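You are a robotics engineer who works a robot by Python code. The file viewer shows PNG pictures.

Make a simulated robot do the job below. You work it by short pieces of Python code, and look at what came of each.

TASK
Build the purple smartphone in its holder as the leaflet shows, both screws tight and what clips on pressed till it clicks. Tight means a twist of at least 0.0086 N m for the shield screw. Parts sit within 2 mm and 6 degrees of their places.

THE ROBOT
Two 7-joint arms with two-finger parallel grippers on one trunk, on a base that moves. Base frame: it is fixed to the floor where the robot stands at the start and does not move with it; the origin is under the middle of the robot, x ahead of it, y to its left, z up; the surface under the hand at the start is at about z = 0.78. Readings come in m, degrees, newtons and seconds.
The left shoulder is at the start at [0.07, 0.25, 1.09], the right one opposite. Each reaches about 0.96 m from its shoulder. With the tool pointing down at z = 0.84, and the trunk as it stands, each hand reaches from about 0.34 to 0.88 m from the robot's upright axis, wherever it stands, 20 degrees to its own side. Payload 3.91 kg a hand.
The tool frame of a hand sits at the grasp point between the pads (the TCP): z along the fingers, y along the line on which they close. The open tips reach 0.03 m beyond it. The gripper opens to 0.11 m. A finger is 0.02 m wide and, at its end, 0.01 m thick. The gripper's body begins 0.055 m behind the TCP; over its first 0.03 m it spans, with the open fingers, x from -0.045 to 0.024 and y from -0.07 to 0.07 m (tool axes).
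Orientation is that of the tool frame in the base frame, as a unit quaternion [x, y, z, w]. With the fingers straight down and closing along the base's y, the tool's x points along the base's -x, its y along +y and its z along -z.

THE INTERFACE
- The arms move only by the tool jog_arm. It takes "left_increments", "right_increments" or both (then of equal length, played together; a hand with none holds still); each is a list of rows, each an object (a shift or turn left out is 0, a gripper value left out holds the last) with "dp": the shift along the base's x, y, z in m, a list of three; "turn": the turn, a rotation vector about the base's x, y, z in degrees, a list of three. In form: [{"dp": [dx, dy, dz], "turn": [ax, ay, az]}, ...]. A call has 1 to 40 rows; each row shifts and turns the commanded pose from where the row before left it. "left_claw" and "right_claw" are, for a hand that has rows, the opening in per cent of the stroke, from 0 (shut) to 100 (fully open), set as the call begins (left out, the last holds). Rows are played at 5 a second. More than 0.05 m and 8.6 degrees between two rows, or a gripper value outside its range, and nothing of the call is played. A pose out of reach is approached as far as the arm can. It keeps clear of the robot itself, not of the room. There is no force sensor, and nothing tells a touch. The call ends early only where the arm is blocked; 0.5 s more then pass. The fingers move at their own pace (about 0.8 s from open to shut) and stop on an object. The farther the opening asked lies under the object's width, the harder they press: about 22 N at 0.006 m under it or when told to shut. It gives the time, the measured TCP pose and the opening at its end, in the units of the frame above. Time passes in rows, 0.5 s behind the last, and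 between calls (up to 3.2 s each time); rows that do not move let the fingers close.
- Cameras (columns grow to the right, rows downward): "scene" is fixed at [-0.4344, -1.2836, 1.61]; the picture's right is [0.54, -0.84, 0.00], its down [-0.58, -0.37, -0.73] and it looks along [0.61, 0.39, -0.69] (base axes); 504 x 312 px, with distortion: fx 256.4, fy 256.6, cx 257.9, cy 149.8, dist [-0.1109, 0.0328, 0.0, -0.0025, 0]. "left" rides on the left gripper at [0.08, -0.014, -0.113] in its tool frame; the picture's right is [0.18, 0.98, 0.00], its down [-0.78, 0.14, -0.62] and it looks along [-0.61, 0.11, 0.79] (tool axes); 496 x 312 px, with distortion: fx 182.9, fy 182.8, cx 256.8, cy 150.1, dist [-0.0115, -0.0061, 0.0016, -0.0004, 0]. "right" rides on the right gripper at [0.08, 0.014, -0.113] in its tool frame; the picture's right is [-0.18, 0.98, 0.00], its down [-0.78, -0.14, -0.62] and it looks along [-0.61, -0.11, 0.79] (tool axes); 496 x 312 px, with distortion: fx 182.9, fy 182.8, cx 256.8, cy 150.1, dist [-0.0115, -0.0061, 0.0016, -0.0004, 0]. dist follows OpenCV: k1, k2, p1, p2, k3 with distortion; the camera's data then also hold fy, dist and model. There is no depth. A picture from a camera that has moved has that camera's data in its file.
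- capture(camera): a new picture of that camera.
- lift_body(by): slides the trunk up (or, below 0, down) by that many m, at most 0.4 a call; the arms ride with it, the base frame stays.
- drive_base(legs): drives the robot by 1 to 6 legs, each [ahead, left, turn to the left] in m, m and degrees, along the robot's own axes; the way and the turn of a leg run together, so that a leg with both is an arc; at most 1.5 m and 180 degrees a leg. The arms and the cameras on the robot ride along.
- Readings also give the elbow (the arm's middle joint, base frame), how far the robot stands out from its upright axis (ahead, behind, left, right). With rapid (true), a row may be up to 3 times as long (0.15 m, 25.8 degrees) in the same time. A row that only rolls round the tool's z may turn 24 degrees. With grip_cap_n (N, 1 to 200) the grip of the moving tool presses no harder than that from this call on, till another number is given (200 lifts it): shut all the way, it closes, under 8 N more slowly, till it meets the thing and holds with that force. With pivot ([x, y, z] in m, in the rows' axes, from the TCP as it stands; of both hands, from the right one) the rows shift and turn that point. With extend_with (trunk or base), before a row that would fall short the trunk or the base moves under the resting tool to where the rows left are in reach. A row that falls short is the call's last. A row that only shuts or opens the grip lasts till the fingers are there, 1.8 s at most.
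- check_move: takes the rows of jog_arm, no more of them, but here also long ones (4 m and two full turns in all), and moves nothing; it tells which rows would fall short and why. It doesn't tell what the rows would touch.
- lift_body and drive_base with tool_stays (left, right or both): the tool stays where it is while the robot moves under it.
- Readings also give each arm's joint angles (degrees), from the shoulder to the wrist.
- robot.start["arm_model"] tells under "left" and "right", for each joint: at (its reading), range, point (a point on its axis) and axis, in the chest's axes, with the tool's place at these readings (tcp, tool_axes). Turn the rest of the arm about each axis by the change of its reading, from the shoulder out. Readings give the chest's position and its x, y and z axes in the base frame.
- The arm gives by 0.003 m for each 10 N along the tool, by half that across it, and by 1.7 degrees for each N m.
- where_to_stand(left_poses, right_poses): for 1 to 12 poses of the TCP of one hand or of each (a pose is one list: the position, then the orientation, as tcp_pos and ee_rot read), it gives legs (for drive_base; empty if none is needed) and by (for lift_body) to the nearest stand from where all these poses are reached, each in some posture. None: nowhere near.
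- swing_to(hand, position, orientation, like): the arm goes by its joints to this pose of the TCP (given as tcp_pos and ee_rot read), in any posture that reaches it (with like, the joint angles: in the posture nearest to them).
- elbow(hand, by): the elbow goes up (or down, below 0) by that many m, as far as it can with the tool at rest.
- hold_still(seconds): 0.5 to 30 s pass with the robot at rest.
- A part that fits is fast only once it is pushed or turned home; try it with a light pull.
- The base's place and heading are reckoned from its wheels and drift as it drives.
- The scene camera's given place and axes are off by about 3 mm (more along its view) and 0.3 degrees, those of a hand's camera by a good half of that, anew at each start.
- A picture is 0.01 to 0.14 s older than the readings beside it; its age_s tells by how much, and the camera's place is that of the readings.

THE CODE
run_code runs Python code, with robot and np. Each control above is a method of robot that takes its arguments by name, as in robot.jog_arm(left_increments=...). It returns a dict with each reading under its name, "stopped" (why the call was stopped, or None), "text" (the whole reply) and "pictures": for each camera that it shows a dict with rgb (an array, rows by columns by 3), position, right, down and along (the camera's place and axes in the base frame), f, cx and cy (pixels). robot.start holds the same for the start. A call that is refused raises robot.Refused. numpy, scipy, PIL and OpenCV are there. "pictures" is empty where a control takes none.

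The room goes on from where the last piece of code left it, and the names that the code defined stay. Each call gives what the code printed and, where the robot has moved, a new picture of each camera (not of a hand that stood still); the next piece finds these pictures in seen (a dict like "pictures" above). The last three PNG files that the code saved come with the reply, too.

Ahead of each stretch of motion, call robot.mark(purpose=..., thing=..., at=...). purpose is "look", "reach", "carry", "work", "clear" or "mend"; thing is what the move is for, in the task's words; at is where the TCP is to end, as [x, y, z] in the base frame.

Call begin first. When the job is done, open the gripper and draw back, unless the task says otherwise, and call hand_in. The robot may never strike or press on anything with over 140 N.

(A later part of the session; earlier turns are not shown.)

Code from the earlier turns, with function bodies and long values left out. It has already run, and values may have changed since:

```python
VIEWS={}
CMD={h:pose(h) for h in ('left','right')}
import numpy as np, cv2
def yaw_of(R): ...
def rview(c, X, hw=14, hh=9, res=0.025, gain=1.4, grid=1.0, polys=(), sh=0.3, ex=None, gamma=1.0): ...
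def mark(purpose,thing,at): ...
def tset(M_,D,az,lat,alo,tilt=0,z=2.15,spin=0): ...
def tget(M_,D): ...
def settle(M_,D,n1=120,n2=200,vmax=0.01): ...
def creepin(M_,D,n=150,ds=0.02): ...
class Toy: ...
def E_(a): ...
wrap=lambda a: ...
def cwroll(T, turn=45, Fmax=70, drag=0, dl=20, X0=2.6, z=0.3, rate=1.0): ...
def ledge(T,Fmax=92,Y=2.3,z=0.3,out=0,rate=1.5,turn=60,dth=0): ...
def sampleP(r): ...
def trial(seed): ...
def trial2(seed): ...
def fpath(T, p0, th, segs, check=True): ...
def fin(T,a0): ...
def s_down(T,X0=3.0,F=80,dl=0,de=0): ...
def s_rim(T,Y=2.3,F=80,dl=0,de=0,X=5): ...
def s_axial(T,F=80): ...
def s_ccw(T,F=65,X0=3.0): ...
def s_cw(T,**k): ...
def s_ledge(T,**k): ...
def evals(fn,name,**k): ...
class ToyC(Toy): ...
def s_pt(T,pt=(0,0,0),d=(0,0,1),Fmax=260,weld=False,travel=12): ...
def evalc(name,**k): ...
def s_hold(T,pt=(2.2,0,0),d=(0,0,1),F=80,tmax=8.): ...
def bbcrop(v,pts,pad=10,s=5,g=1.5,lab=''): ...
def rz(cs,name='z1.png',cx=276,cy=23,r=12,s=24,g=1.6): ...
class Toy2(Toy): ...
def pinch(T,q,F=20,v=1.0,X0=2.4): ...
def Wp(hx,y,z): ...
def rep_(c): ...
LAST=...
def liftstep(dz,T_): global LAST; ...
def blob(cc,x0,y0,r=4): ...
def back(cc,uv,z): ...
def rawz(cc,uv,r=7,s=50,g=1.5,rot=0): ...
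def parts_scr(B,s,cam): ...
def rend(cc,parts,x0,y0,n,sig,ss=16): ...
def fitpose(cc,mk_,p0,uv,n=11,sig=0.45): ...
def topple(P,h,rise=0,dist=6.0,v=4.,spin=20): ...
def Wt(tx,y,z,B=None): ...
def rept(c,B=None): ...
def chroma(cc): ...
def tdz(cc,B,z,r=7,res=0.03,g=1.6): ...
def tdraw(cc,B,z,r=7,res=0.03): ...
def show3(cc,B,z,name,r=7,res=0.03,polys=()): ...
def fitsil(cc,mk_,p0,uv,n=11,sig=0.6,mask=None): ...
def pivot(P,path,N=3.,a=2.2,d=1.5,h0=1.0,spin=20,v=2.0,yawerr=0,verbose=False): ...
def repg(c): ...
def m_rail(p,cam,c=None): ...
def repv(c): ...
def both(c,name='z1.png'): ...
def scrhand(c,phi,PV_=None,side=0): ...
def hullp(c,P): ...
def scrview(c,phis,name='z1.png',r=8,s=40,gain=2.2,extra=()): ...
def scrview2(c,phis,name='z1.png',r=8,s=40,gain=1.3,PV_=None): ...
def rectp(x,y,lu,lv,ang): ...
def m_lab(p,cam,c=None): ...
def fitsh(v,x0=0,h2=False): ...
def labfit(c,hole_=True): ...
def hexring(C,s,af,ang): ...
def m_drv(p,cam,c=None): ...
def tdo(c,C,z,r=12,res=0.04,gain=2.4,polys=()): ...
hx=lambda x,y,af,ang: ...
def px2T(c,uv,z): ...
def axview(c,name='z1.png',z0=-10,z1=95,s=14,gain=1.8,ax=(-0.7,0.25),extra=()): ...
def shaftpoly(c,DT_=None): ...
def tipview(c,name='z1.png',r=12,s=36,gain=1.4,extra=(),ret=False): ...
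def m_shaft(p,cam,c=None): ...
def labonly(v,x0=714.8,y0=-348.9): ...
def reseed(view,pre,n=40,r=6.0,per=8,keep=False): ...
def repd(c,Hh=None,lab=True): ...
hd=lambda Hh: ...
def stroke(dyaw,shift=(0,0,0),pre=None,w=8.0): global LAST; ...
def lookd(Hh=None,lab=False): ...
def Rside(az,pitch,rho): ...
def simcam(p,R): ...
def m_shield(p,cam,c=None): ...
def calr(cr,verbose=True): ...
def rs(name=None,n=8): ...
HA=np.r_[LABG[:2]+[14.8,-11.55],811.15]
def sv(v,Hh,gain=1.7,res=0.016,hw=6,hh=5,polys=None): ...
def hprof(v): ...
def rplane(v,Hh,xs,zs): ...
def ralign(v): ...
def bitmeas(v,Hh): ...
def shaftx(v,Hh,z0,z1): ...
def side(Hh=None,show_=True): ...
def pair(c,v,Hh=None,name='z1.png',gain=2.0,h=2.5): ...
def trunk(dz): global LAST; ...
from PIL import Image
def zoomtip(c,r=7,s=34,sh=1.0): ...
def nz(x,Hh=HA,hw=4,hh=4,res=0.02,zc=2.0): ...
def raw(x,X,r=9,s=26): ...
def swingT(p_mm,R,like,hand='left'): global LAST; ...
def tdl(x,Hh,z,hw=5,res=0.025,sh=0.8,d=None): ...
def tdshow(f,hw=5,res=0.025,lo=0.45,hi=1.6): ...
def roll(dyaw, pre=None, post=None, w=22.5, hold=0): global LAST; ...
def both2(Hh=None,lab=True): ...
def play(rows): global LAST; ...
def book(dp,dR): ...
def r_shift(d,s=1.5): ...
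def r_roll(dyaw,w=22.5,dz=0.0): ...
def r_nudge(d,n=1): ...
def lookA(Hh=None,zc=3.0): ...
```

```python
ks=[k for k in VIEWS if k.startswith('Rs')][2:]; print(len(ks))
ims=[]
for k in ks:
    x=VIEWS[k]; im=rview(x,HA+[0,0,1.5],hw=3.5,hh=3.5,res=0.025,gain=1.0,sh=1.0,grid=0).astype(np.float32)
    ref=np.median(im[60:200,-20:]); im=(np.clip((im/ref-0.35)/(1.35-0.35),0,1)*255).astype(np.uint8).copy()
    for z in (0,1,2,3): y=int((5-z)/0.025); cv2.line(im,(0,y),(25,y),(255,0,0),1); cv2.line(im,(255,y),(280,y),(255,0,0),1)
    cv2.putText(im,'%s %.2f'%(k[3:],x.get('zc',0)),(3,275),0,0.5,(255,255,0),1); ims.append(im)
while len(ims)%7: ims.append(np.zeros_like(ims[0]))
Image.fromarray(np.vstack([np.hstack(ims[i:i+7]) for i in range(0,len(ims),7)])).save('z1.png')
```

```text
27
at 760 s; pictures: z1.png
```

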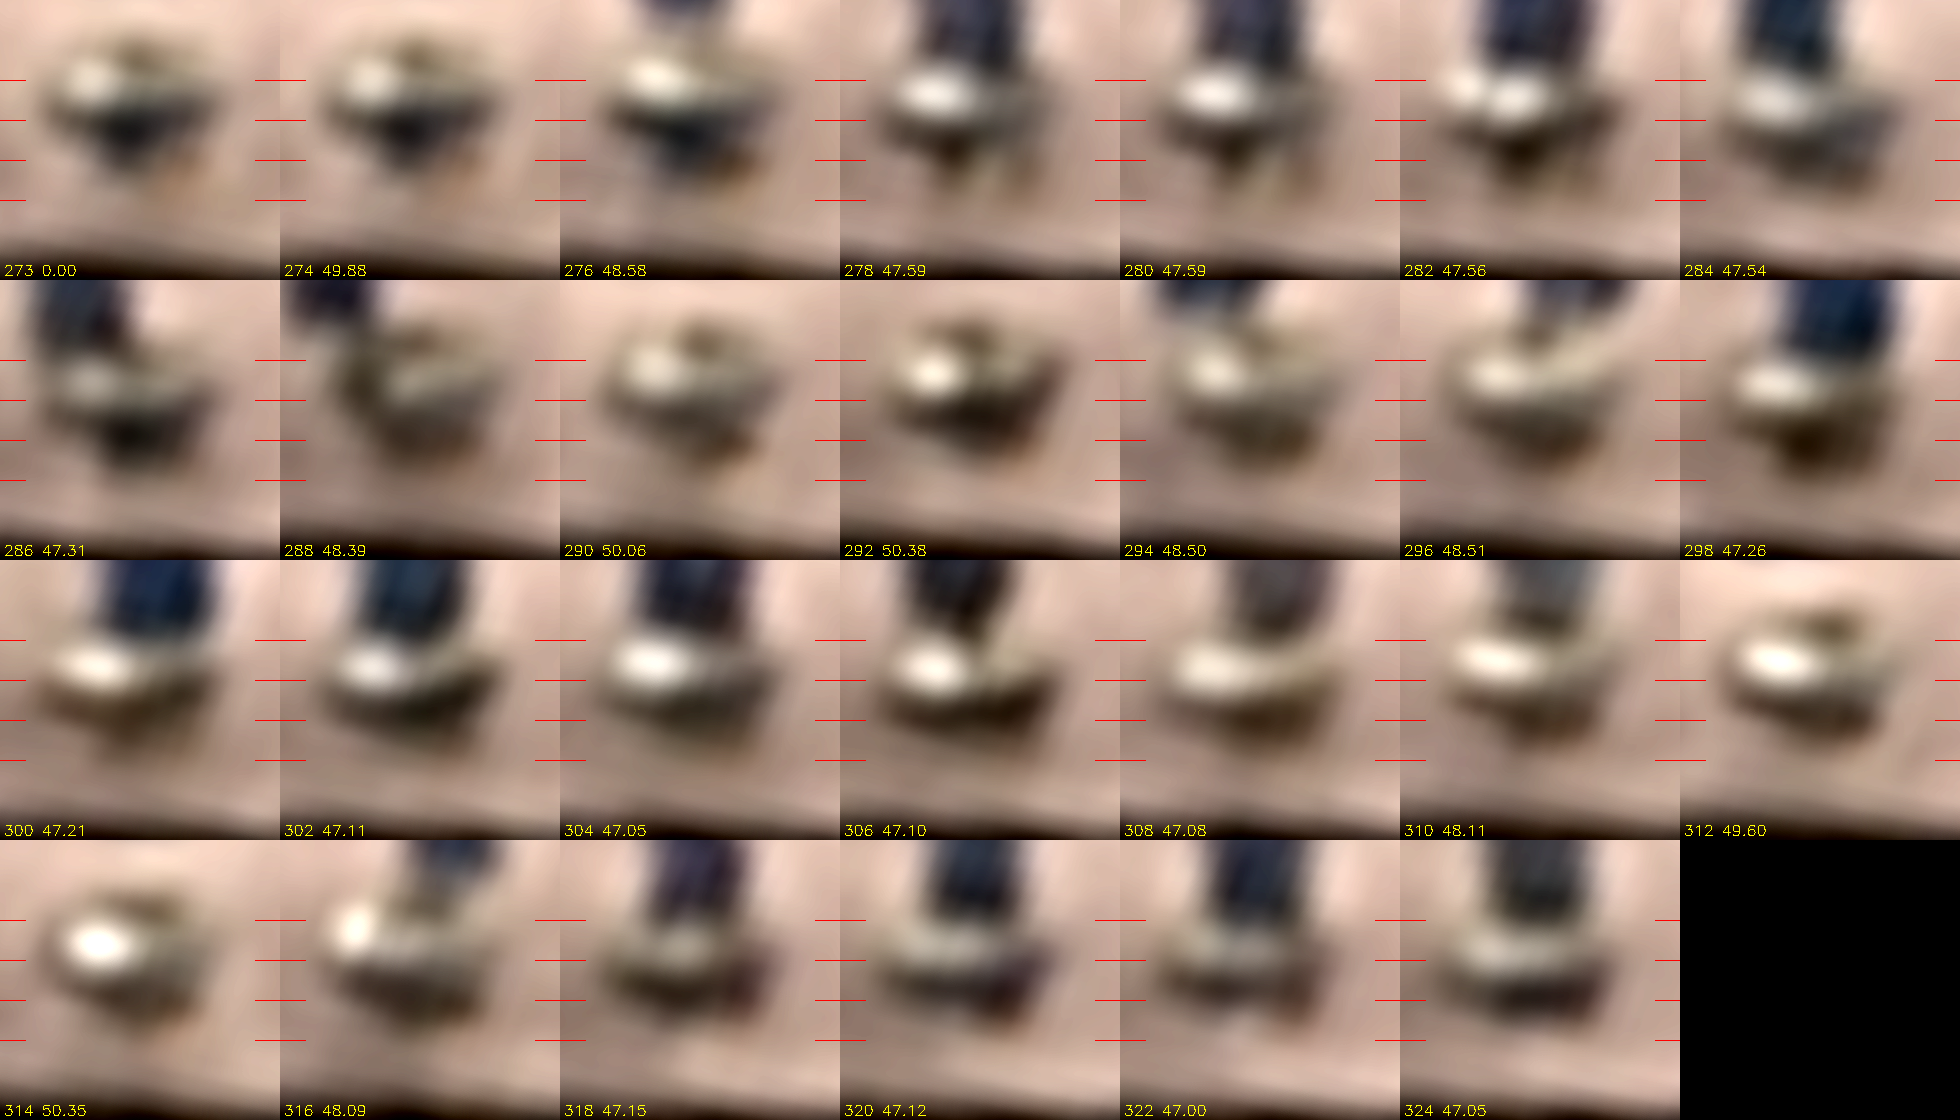

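```python
play(r_shift([0.0,-0.9,-0.3],s=0.5)+r_roll(-90,w=15)); c,v=lookA()
```

```text
t 762.1 yaw 4.0 tilt [0.31 0.18] cmd tilt [0.21 0.09] q [88.5, 32.0, -86.8, 103.9, -91.2, 92.6, -103.2]
   left: tip-hole (label-corrected, sight bias off) [0.87 0.84] z 0.73 n 16
   side: tip x 0.65 (top 0.16 mid 0.40) cone z 46.78 | reg [0.56 1.7 ] q 0.98
at 762 s; pictures: scene, left, z1.png
```

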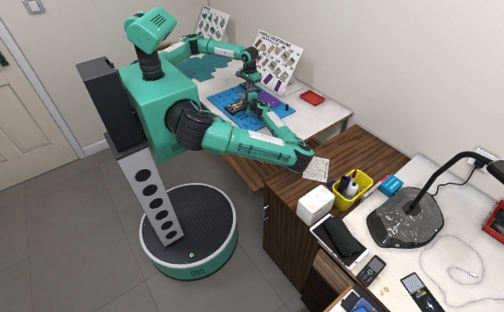

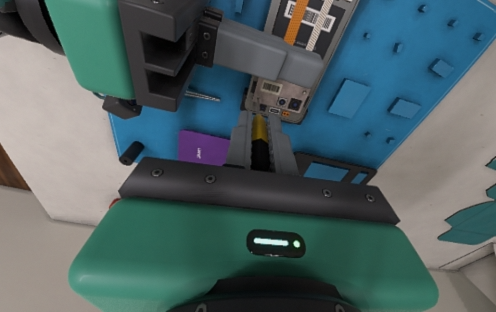

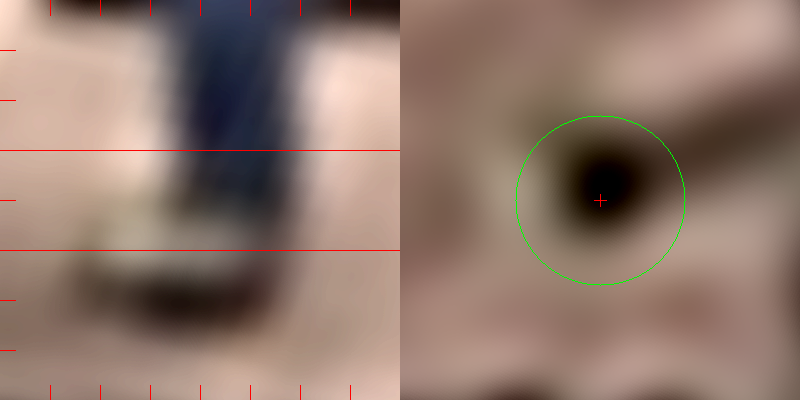

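```python
print(LAST['left joints allow a turn about the tool\'s z of'] if 'left joints allow a turn about the tool\'s z of' in LAST else [k for k in LAST])
play(r_shift([-0.8,-0.2,0],s=0.5)+r_roll(-55,w=14)); c,v=lookA()
```

```text
[60.0, -270.0]
t 763.9 yaw -51.0 tilt [0.36 0.01] cmd tilt [0.21 0.09] q [89.6, 32.1, -87.8, 104.0, -90.4, 91.8, -158.2]
   left: tip-hole (label-corrected, sight bias off) [ 0.23 -0.14] z 1.02 n 27
   side: tip x -0.04 (top -0.40 mid -0.22) cone z 46.96 | reg [0.64 1.38] q 0.98
at 764 s; pictures: scene, left, z1.png
```

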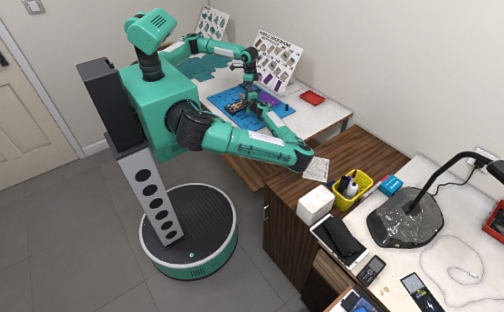

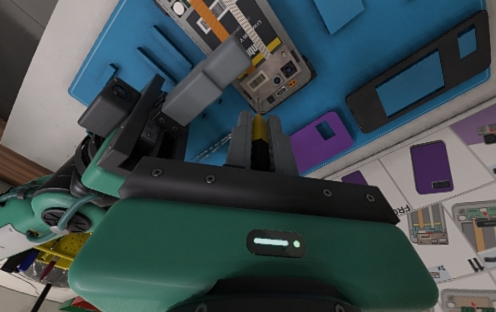

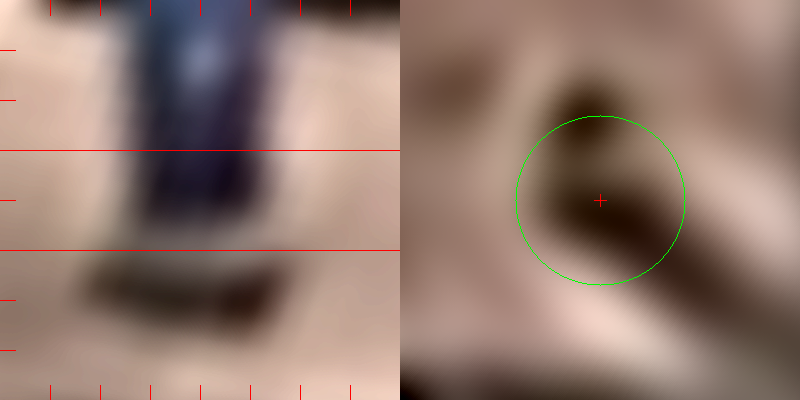

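```python
print(LAST['clock'], LAST['left_joint angles'])
mark('work','shield screw',CMD['left'][0])
play(r_shift([0,0,4.2],s=2.1)+r_roll(325,w=23.3)+r_shift([0.6,1.0,-0.6])); c,v=lookA()
```

```text
763.9 [89.6, 32.1, -87.8, 104.0, -90.4, 91.8, -158.2]
t 767.6 yaw -86.3 tilt [-0.06 -0.1 ] cmd tilt [0.21 0.09] q [89.9, 32.1, -87.7, 103.7, -89.7, 92.1, 166.4]
   left: tip-hole (label-corrected, sight bias off) [-0.36  0.29] z 1.96 n 42
   side: tip x -0.34 (top -0.22 mid -0.28) cone z 47.77 | reg [0.39 1.79] q 0.98
at 768 s; pictures: scene, left, z1.png
```

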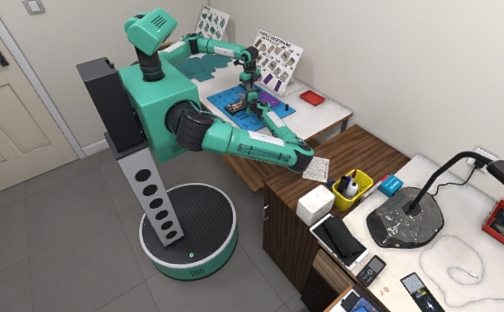

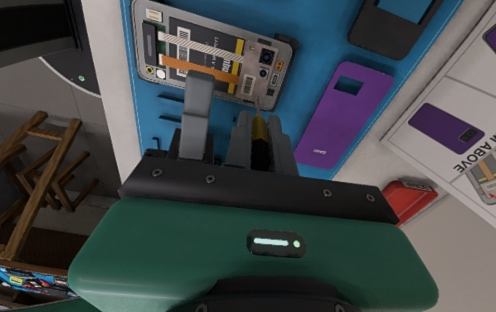

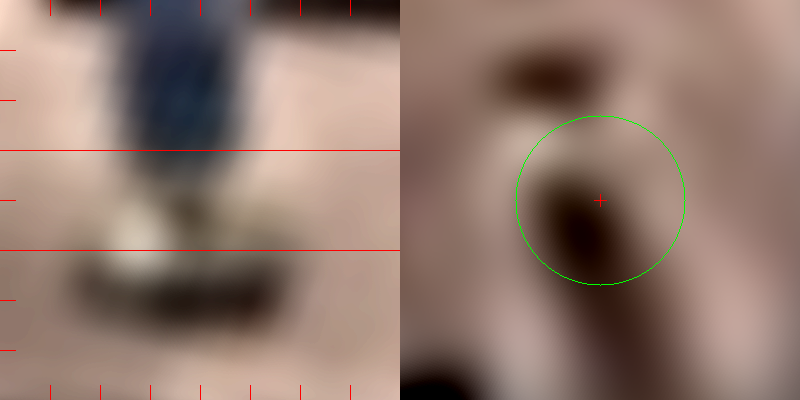

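```python
trunk(-1.2); play(r_shift([0,0,-2.4],s=0.8)); c,v=both2(); v0=v
play(r_roll(-90,w=15)); c,v=both2(); v1=v
f,d=tdl(c,HA,813.0,d=c['d']); Image.fromarray(np.hstack([nz(v0,zc=3.0),nz(v1,zc=3.0),tdshow(f)])).save('z1.png')
```

```text
trunk -1.2 t 768.4 None [0.0197, -0.4986, 1.0788] [89.8, 32.1, -87.8, 103.7, -89.8, 92.1, 166.2]
t 769.7 yaw -86.0 tilt [0.16 0.03] cmd tilt [0.21 0.09] q [89.8, 32.0, -87.8, 103.6, -90.0, 92.1, 166.6]
   left: tip-hole (label-corrected, sight bias off) [0.5  0.32] z 0.96 n 43
   side: tip x 0.34 (top 0.38 mid 0.36) cone z 46.74 | reg [0.25 3.  ] q 0.97
t 771.2 yaw -176.0 tilt [ 0.36 -0.04] cmd tilt [0.21 0.09] q [90.1, 32.1, -88.0, 104.0, -90.0, 91.8, 76.9]
   left: tip-hole (label-corrected, sight bias off) [-0.64  0.35] z 1.59 n 24
   side: tip x -0.53 (top -0.20 mid -0.36) cone z 46.70 | reg [0.17 3.1 ] q 0.97
at 771 s; pictures: scene, left, z1.png
```

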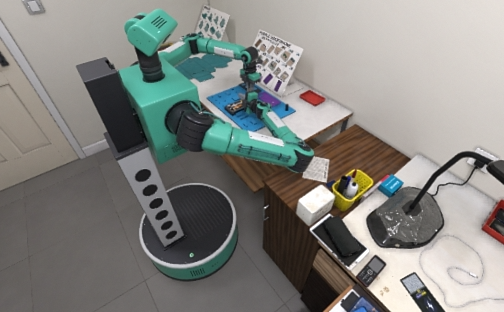

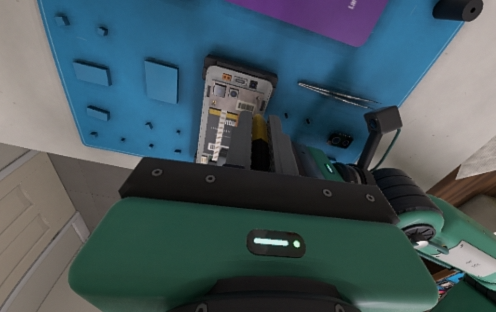

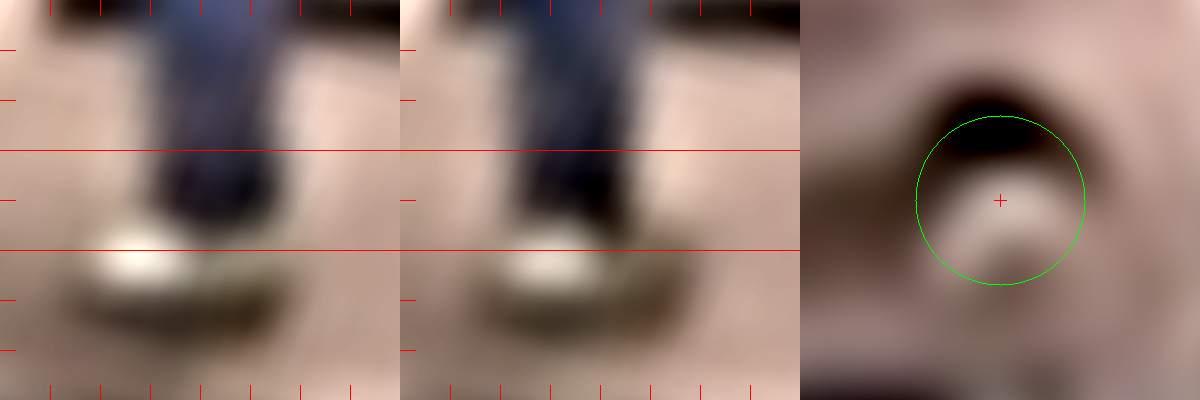

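```python
play(r_roll(-30,w=15)+r_shift([-0.1,-0.7,-0.1],s=1)+r_roll(-60,w=15)); c,v=both2(); v0=v
play(r_roll(-30,w=15)+r_shift([-0.4,0.1,-0.1],s=1)+r_roll(-60,w=15)); c,v=both2(); v1=v
f,d=tdl(c,HA,813.0,d=c['d']); Image.fromarray(np.hstack([nz(v0,zc=3.0),nz(v1,zc=3.0),tdshow(f)])).save('z1.png')
```

```text
t 772.9 yaw 94.0 tilt [ 0.51 -0.06] cmd tilt [0.21 0.09] q [89.7, 32.2, -87.8, 104.1, -90.3, 91.7, -13.2]
   left: tip-hole (label-corrected, sight bias off) [-1.31  1.34] z 0.47 n 14
   side: tip x -0.51 (top -0.76 mid -0.64) cone z 46.68 | reg [0.09 2.82] q 0.97
t 774.8 yaw 3.6 tilt [0.11 0.02] cmd tilt [0.21 0.09] q [89.9, 32.1, -88.0, 103.8, -89.9, 91.8, -103.6]
   left: tip-hole (label-corrected, sight bias off) [0.29 1.39] z 0.43 n 15
   side: tip x 0.36 (top -0.14 mid 0.10) cone z 46.37 | reg [0.14 2.84] q 0.97
at 775 s; pictures: scene, left, z1.png
```

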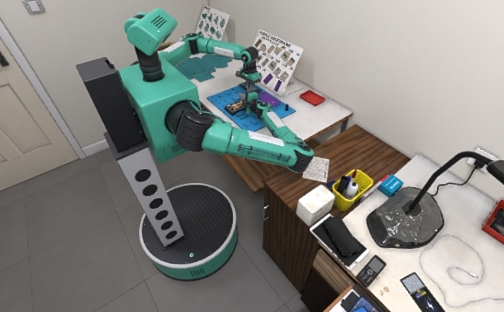

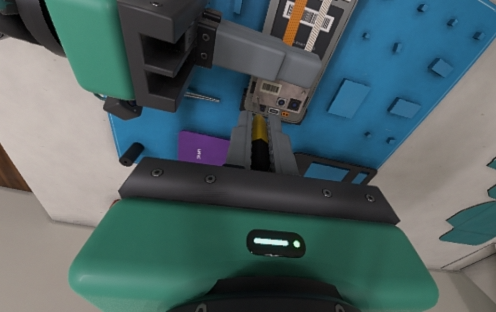

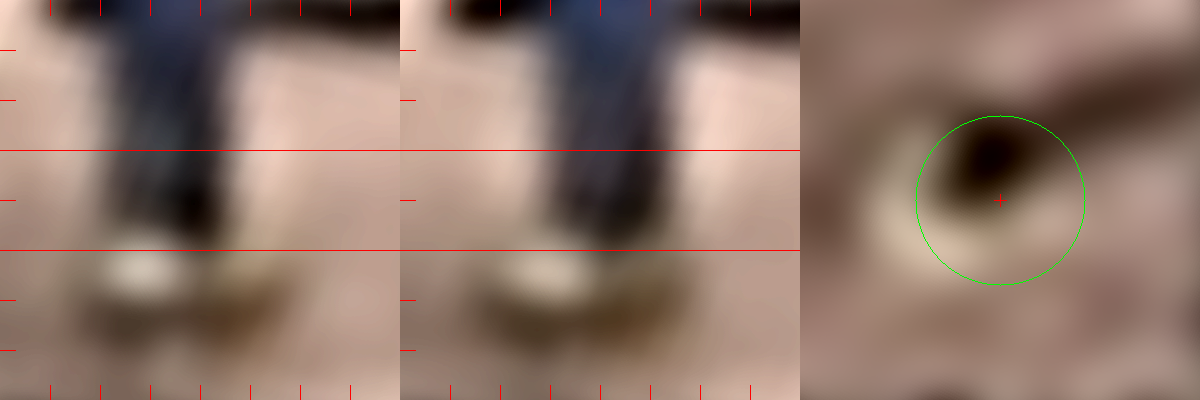

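```python
play(r_shift([-0.4,-0.5,0],s=1)+r_roll(-55,w=14)); c,v=lookA()
```

```text
t 776.1 yaw -51.1 tilt [ 0.44 -0.13] cmd tilt [0.21 0.09] q [89.4, 32.1, -87.4, 104.0, -90.5, 92.1, -158.3]
   left: tip-hole (label-corrected, sight bias off) [0.51 0.49] z 0.60 n 28
   side: tip x 0.58 (top 0.04 mid 0.30) cone z 46.46 | reg [0.01 2.88] q 0.98
at 776 s; pictures: scene, left, z1.png
```

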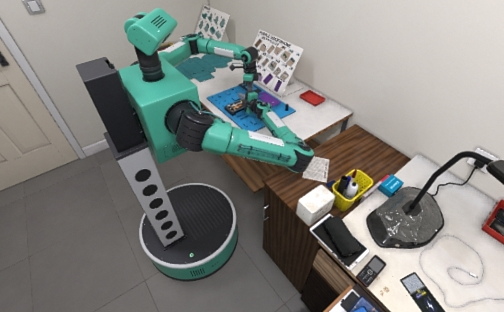

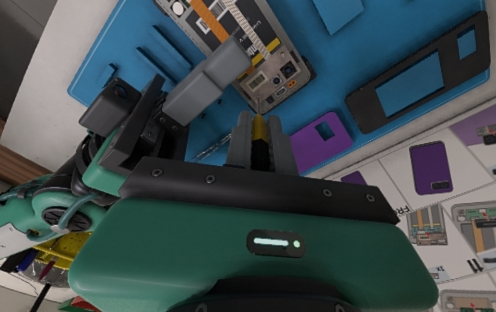

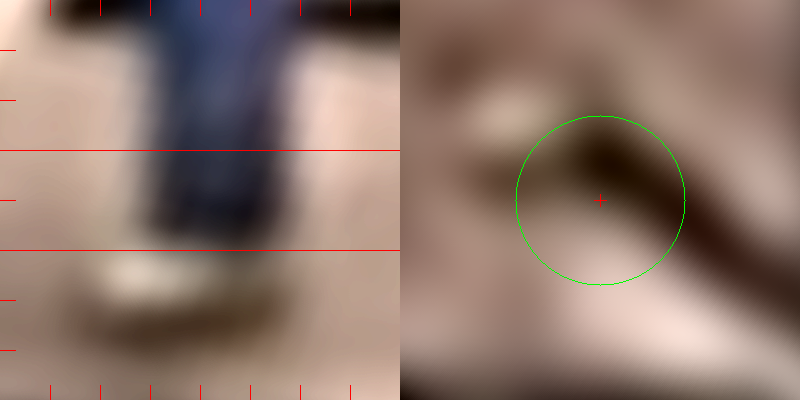

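```python
trunk(1.2)
play(r_shift([0,0,3.0],s=3)+r_roll(325,w=23.3)+r_shift([0.7,1.1,-0.8])); c,v=lookA()
```

```text
trunk 1.2 t 776.6 None [0.0196, -0.4988, 1.0784] [89.5, 32.1, -87.4, 103.9, -90.4, 92.2, -158.3]
t 780.2 yaw -86.4 tilt [0. 0.] cmd tilt [0.21 0.09] q [89.7, 32.1, -87.9, 103.8, -90.0, 91.9, 166.3]
   left: tip-hole (label-corrected, sight bias off) [-0.21  0.25] z 0.96 n 42
   side: tip x -0.14 (top -0.06 mid -0.10) cone z 47.07 | reg [0.44 1.61] q 0.98
at 780 s; pictures: scene, left, z1.png
```

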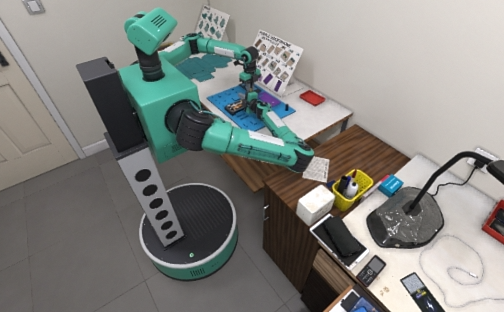

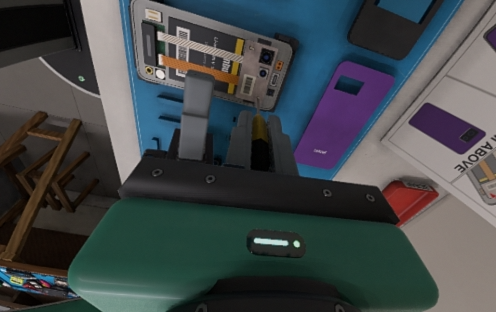

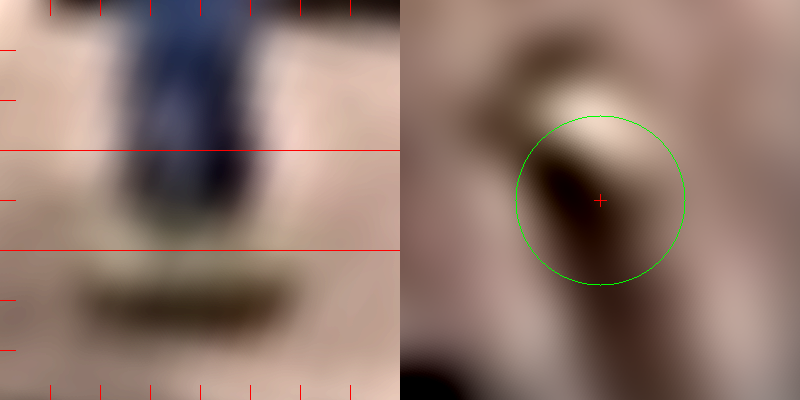

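```python
def ecc(psi,psi0=274.0,r=0.9):
    a=np.radians(psi+35*(1-np.exp(-(psi0-psi)/60.0))); return r*np.array([np.cos(a),np.sin(a),0])
def r_drive(psi0,psi1,extra=(0,0,0),w=22.5,start=274.0):
    # clockwise roll in pure-roll rows, with the bit's eccentricity followed in between
    n=int(np.ceil((psi0-psi1)/45.0-1e-9)); rows=[]; ps=np.linspace(psi0,psi1,n+1)
    for a,b in zip(ps[:-1],ps[1:]):
        d=-(ecc(b,start)-ecc(a,start))+np.array(extra,float)/n+[0,0,-0.42*(a-b)/360]
        rows+=r_roll((b-a)/2,w=w)+r_shift(d,s=2)+r_roll((b-a)/2,w=w)
    return rows
def show3(vs,c,Hh=None,z=812.8):
    Hh=HA if Hh is None else Hh
    f,d=tdl(c,Hh,z,d=c['d']); Image.fromarray(np.hstack([nz(x,Hh,zc=2.0) for x in vs]+[tdshow(f)])).save('z1.png')
vf=v
trunk(-1.2); play(r_shift([0,0,-2.6],s=0.9)+r_drive(274,184)); c,v=both2(); v0=v
play(r_drive(184,94)); c,v=both2(); show3([vf,v0,v],c)
```

```text
trunk -1.2 t 780.9 None [0.019, -0.4976, 1.0797] [89.6, 32.2, -87.9, 103.8, -90.1, 91.8, 166.7]
t 783.1 yaw -175.9 tilt [0.52 0.34] cmd tilt [0.21 0.09] q [90.3, 31.9, -88.4, 103.7, -89.9, 91.7, 76.8]
   left: tip-hole (label-corrected, sight bias off) [-0.14  0.03] z 1.37 n 25
   side: tip x -0.16 (top 0.30 mid 0.08) cone z 46.30 | reg [0.73 3.  ] q 0.97
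t 784.8 yaw 93.8 tilt [-0.22  0.29] cmd tilt [0.21 0.09] q [89.9, 31.7, -88.2, 103.2, -89.8, 92.0, -13.6]
   left: tip-hole (label-corrected, sight bias off) [-0.79  0.57] z 0.04 n 10
   side: tip x -0.37 (top -0.16 mid -0.26) cone z 46.30 | reg [0.87 2.91] q 0.98
at 785 s; pictures: scene, left, z1.png
```

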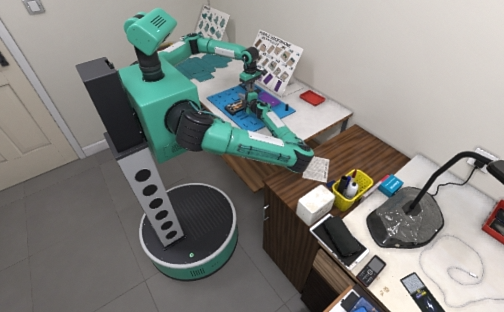

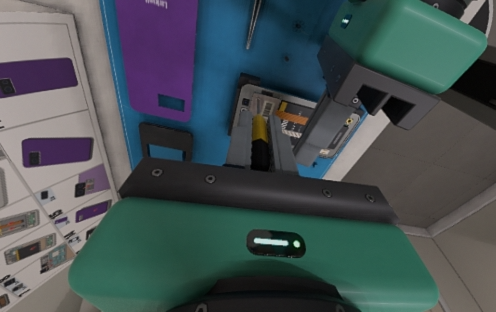

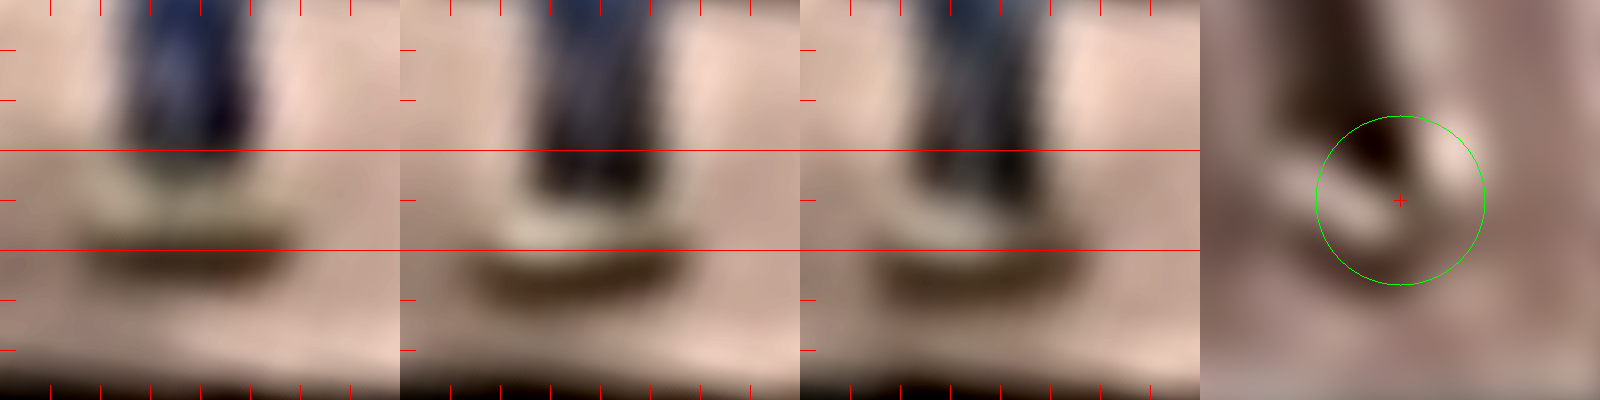

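```python
play(r_drive(94,4)); c,v=both2(); v0=v
play(r_drive(4,-51)); c,v=both2(); show3([v0,v],c)
```

```text
t 786.5 yaw 3.7 tilt [0.22 0.04] cmd tilt [0.21 0.09] q [89.8, 31.9, -88.2, 103.7, -90.1, 91.6, -103.5]
   left: tip-hole (label-corrected, sight bias off) [0.52 0.16] z -0.04 n 17
   side: tip x 0.10 (top -0.24 mid -0.08) cone z 46.16 | reg [0.79 2.97] q 0.97
t 788.0 yaw -51.0 tilt [-0.19  0.17] cmd tilt [0.21 0.09] q [89.4, 31.7, -87.8, 103.3, -90.0, 92.3, -158.4]
   left: tip-hole (label-corrected, sight bias off) [-0.49 -0.42] z 0.07 n 27
   side: tip x -0.76 (top -0.80 mid -0.78) cone z 46.14 | reg [0.87 2.93] q 0.98
at 788 s; pictures: scene, left, z1.png
```

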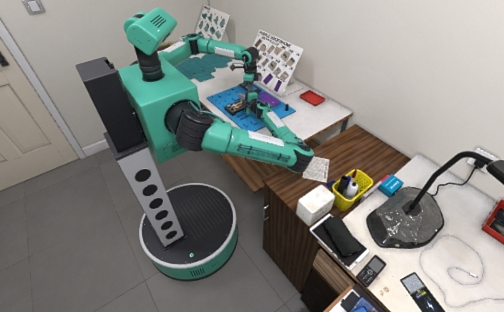

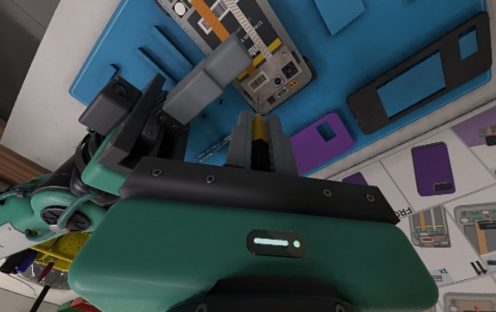

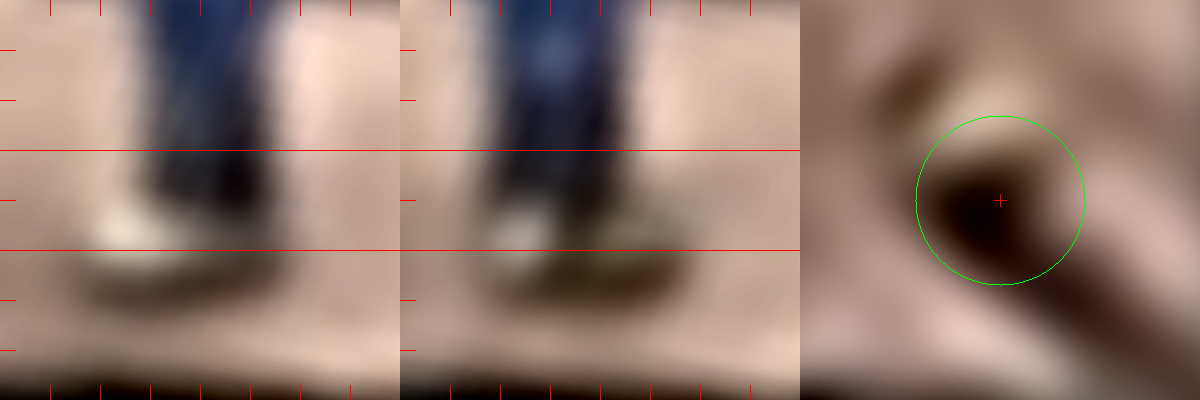

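```python
back_=ecc(-51)-ecc(274); print(back_)
trunk(1.2)
play(r_shift([0,0,3.2],s=3.2)+r_roll(325,w=23.3)+r_shift(back_+[0,0,-0.5])); c,v=both2(); show3([vf,v],c)
```

```text
[0.80167839 0.64738747 0.        ]
trunk 1.2 t 788.5 None [0.0182, -0.4977, 1.0811] [89.4, 31.8, -87.7, 103.4, -90.0, 92.2, -158.5]
t 792.2 yaw -86.6 tilt [ 0.1  -0.06] cmd tilt [0.21 0.09] q [90.1, 32.0, -88.7, 103.7, -90.0, 91.2, 166.2]
   left: tip-hole (label-corrected, sight bias off) [ 0.2  -0.53] z 0.58 n 43
   side: tip x -0.00 (top 0.04 mid 0.02) cone z 46.64 | reg [0.24 1.73] q 0.98
at 792 s; pictures: scene, left, z1.png
```

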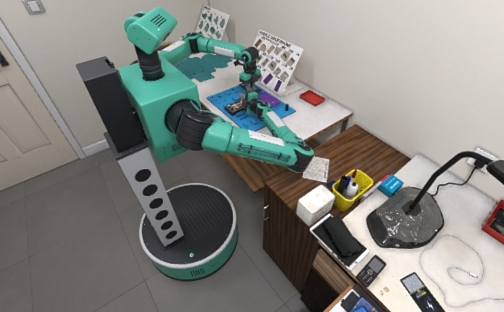

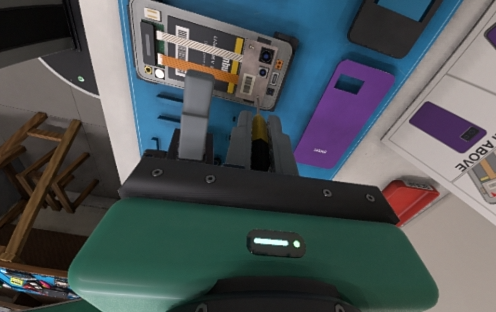

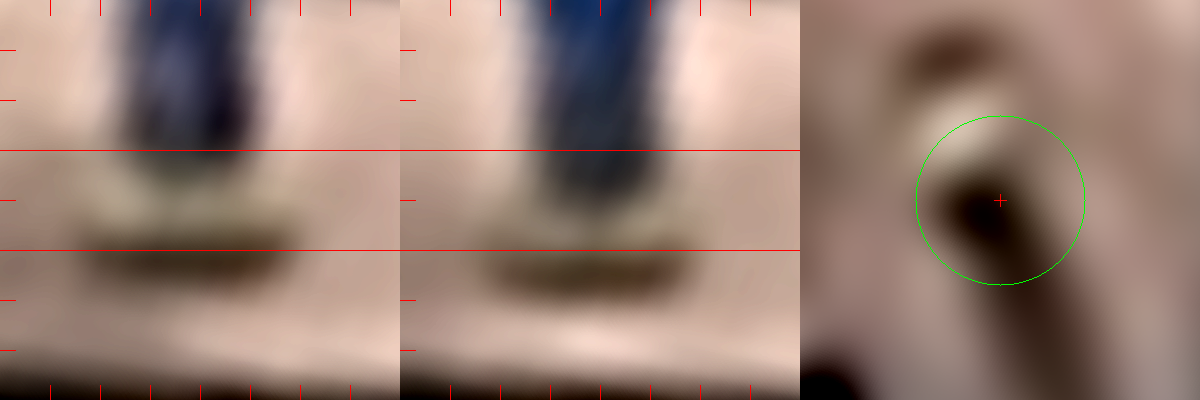

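```python
vf2=v
trunk(-0.8); play(r_shift([-0.1,0.5,0],s=0.3)+r_shift([0,0,-3.0],s=1.0)); c,v=both2(); v0=v
play(r_drive(274,184,w=11.3)); c,v=both2(); show3([vf2,v0,v],c)
```

```text
trunk -0.8 t 792.8 None [0.0198, -0.4964, 1.0805] [90.3, 32.0, -88.8, 103.6, -89.7, 91.2, 166.2]
t 793.9 yaw -86.5 tilt [ 0.13 -0.22] cmd tilt [0.21 0.09] q [90.2, 32.2, -88.7, 103.6, -89.7, 91.1, 165.9]
   left: tip-hole (label-corrected, sight bias off) [0.92 0.14] z 0.20 n 42
   side: tip x 0.63 (top 0.76 mid 0.70) cone z 46.05 | reg [1.15 2.48] q 0.97
t 796.3 yaw -176.3 tilt [0. 0.] cmd tilt [0.21 0.09] q [90.2, 32.0, -88.7, 103.4, -89.7, 91.2, 76.3]
   left: tip-hole (label-corrected, sight bias off) [-0.24 -0.3 ] z 0.99 n 24
   side: tip x -0.21 (top 0.26 mid 0.04) cone z 45.97 | reg [0.63 2.19] q 0.98
at 796 s; pictures: scene, left, z1.png
```

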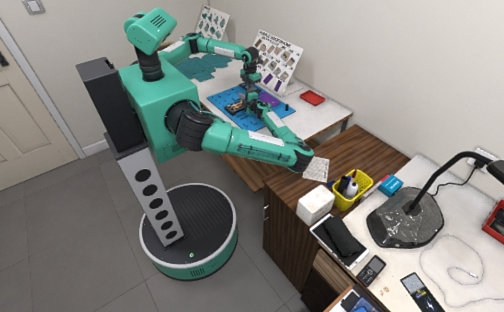

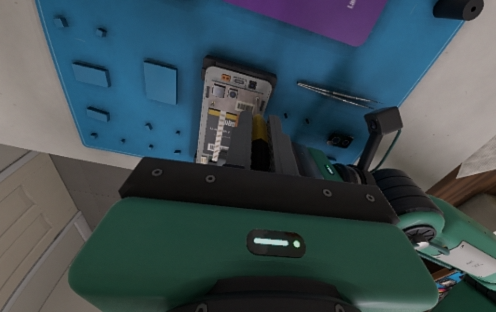

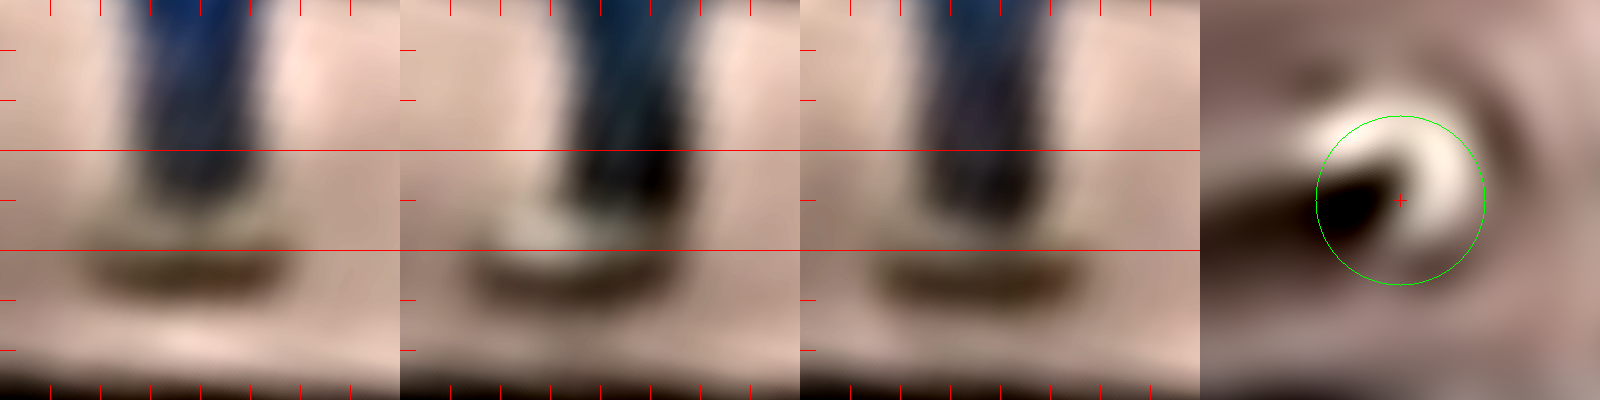

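```python
play(r_drive(184,94,extra=(0,0.3,0),w=11.3)); c,v=both2(); v0=v
play(r_drive(94,4,w=11.3)); c,v=both2(); show3([v0,v],c)
```

```text
t 798.8 yaw 94.0 tilt [ 0.03 -0.16] cmd tilt [0.21 0.09] q [90.2, 31.9, -88.6, 103.2, -89.6, 91.2, -13.6]
   left: tip-hole (label-corrected, sight bias off) [ 0.46 -0.09] z -0.20 n 10
   side: tip x 0.87 (top 1.04 mid 0.96) cone z 46.17 | reg [0.6  2.13] q 0.98
t 801.1 yaw 3.8 tilt [0.34 0.07] cmd tilt [0.21 0.09] q [90.2, 31.7, -88.6, 103.8, -90.0, 91.5, -103.0]
   left: tip-hole (label-corrected, sight bias off) [-0.28 -1.55] z -0.30 n 18
   side: tip x -0.48 (top -1.20 mid -0.86) cone z 46.23 | reg [0.34 2.31] q 0.98
at 801 s; pictures: scene, left, z1.png
```

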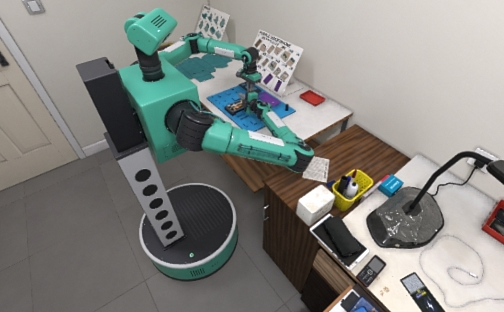

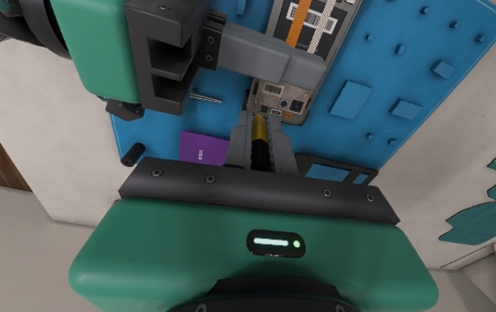

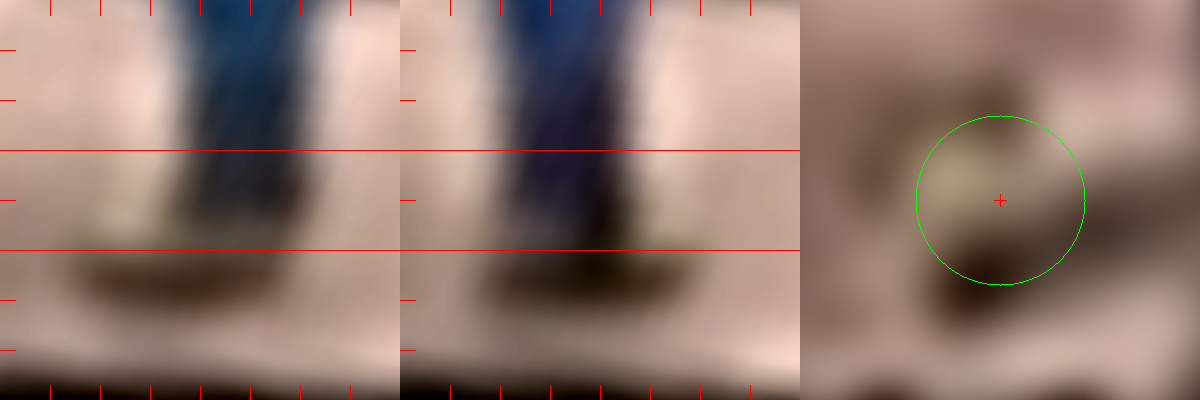

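```python
for k in [k for k in VIEWS if k.startswith('sd_')][-12:]:
    x=VIEWS[k]; print(k,'yaw %.0f'%yaw_of(x['R']),x.get('d',np.zeros(2)).round(2),x.get('e',np.zeros(2)).round(2))
back_=ecc(4)-ecc(274); print(back_)
trunk(0.8)
play(r_shift([0,0,4.0],s=4)+r_roll(270,w=22.5)+r_shift(back_+[0,-0.3,-0.4])); c,v=both2(); show3([vf,vf2,v],c)
```

```text
sd_337 yaw 4 [-0.01 -0.11] [0.29 1.39]
sd_339 yaw -51 [-0.1  -0.26] [0.51 0.49]
sd_341 yaw -86 [-0.04 -0.19] [-0.21  0.25]
sd_343 yaw -176 [-0.04 -0.13] [-0.14  0.03]
sd_345 yaw 94 [0.17 0.05] [-0.79  0.57]
sd_347 yaw 4 [-0.04 -0.28] [0.52 0.16]
sd_349 yaw -51 [-0.07 -0.27] [-0.49 -0.42]
sd_351 yaw -87 [-0.03 -0.33] [ 0.2  -0.53]
sd_353 yaw -87 [-0.05 -0.26] [0.92 0.14]
sd_355 yaw -176 [-0.04 -0.39] [-0.24 -0.3 ]
sd_357 yaw 94 [0.26 0.14] [ 0.46 -0.09]
sd_359 yaw 4 [-0.  -0.2] [-0.28 -1.55]
[0.64047797 1.45943658 0.        ]
trunk 0.8 t 801.5 None [0.0185, -0.498, 1.0804] [90.1, 31.8, -88.5, 103.7, -89.9, 91.4, -103.2]
t 804.6 yaw -86.3 tilt [0.22 0.13] cmd tilt [0.21 0.09] q [90.2, 32.0, -88.9, 103.9, -90.1, 91.1, 166.6]
   left: tip-hole (label-corrected, sight bias off) [ 0.34 -0.23] z 1.46 n 43
   side: tip x 0.20 (top 0.08 mid 0.14) cone z 47.33 | reg [0.18 1.73] q 0.98
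at 805 s; pictures: scene, left, z1.png
```

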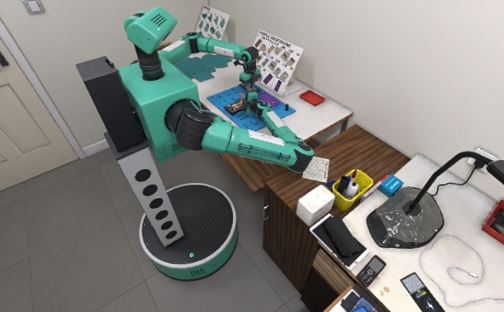

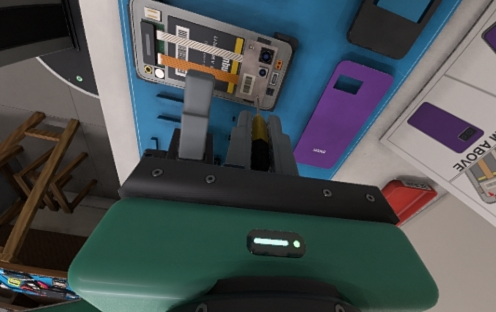

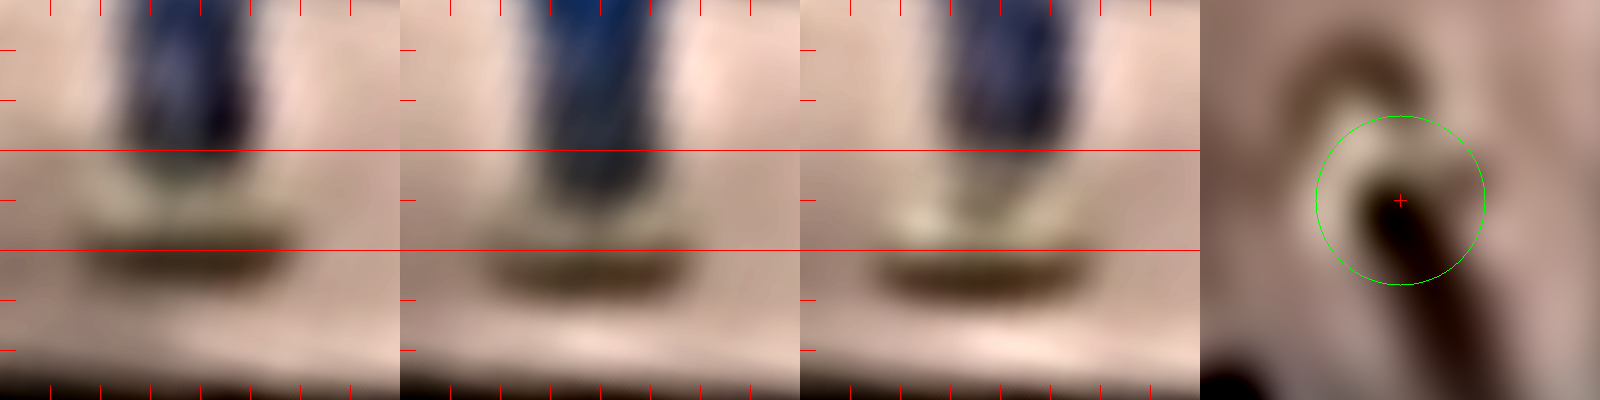

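```python
vf3=v
trunk(-1.4); play(r_shift([-0.5,0.4,-0.5],s=0.25)); c,v=both2(); show3([vf3,v],c)
```

```text
trunk -1.4 t 805.2 None [0.0186, -0.4991, 1.0806] [91.0, 32.0, -89.6, 104.0, -89.5, 90.7, 166.6]
t 806.1 yaw -86.5 tilt [0.38 0.16] cmd tilt [0.21 0.09] q [91.0, 32.1, -89.6, 104.0, -89.5, 90.7, 166.5]
   left: tip-hole (label-corrected, sight bias off) [-0.32 -0.22] z 0.11 n 43
   side: tip x -2.85 (top -0.72 mid -1.72) cone z 46.03 | reg [0.98 3.84] q 0.96
at 806 s; pictures: scene, z1.png
```

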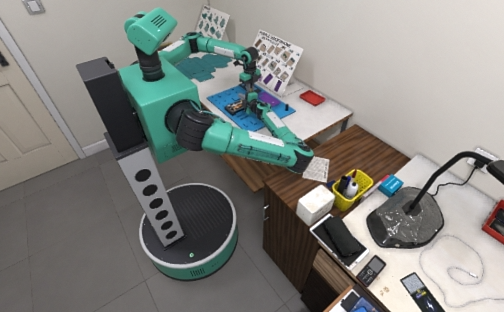

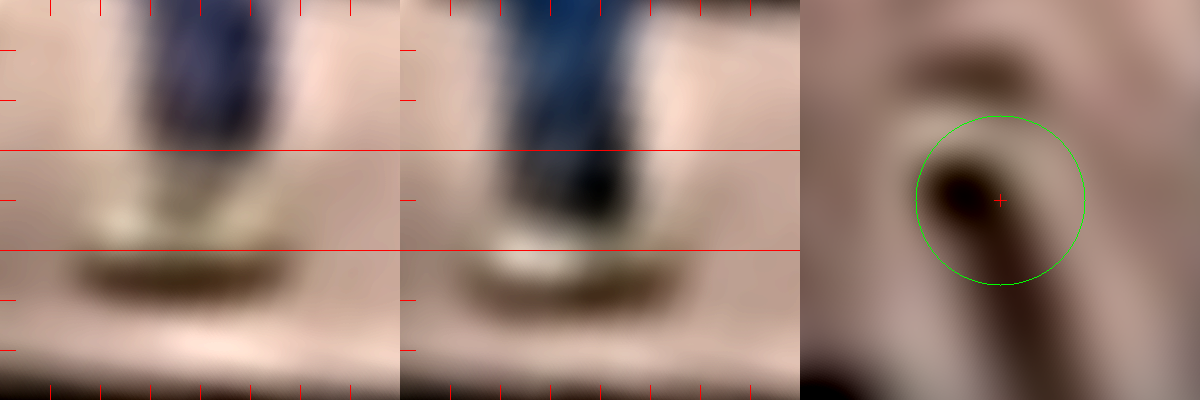

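```python
def side(Hh=None,show_=True):
    Hh=HA if Hh is None else Hh
    v=rs(); t_,q_=ralign(v); x1,zc=bitmeas(v,Hh); x1=shaftx(v,Hh,zc-11,zc-3); zt=zc-43.9
    xs=np.arange(-4,4,0.02)+x1; f=rplane(v,Hh,xs,np.arange(zt+1.0,zt+2.4,0.1)).mean(2).mean(0)
    bl,br=f[:25].mean(),f[-25:].mean(); i0=f.argmin(); dk=np.percentile(f,15); l=i0; r=i0
    while l>0 and f[l]<(bl+dk)/2: l-=1
    while r<len(f)-1 and f[r]<(br+dk)/2: r+=1
    xt=(xs[l]+xs[r])/2; zn=zc+0.13*(t_[1]-1.7)
    print('   side: bit x %.2f (width %.2f, top %.2f) cone z %.2f (normalised %.2f) | reg %s q %.2f'%(xt,(r-l)*0.02,x1,zc,zn,t_.round(2),q_)); v['xt']=xt; v['zc']=zc; v['reg']=t_; return v
play(r_shift([0.1,0.7,0],s=0.25)+r_shift([0,0,-5.0],s=1.0)); c,v=both2(); show3([vf3,v],c)
```

```text
t 808.0 yaw -86.4 tilt [ 0.25 -0.03] cmd tilt [0.21 0.09] q [90.8, 32.2, -89.5, 103.9, -89.5, 90.5, 166.3]
   left: tip-hole (label-corrected, sight bias off) [-0.87 -0.48] z 0.03 n 43
   side: bit x -1.20 (width 2.44, top -1.22) cone z 45.84 (normalised 46.04) | reg [0.52 3.27] q 0.96
at 808 s; pictures: scene, z1.png
```

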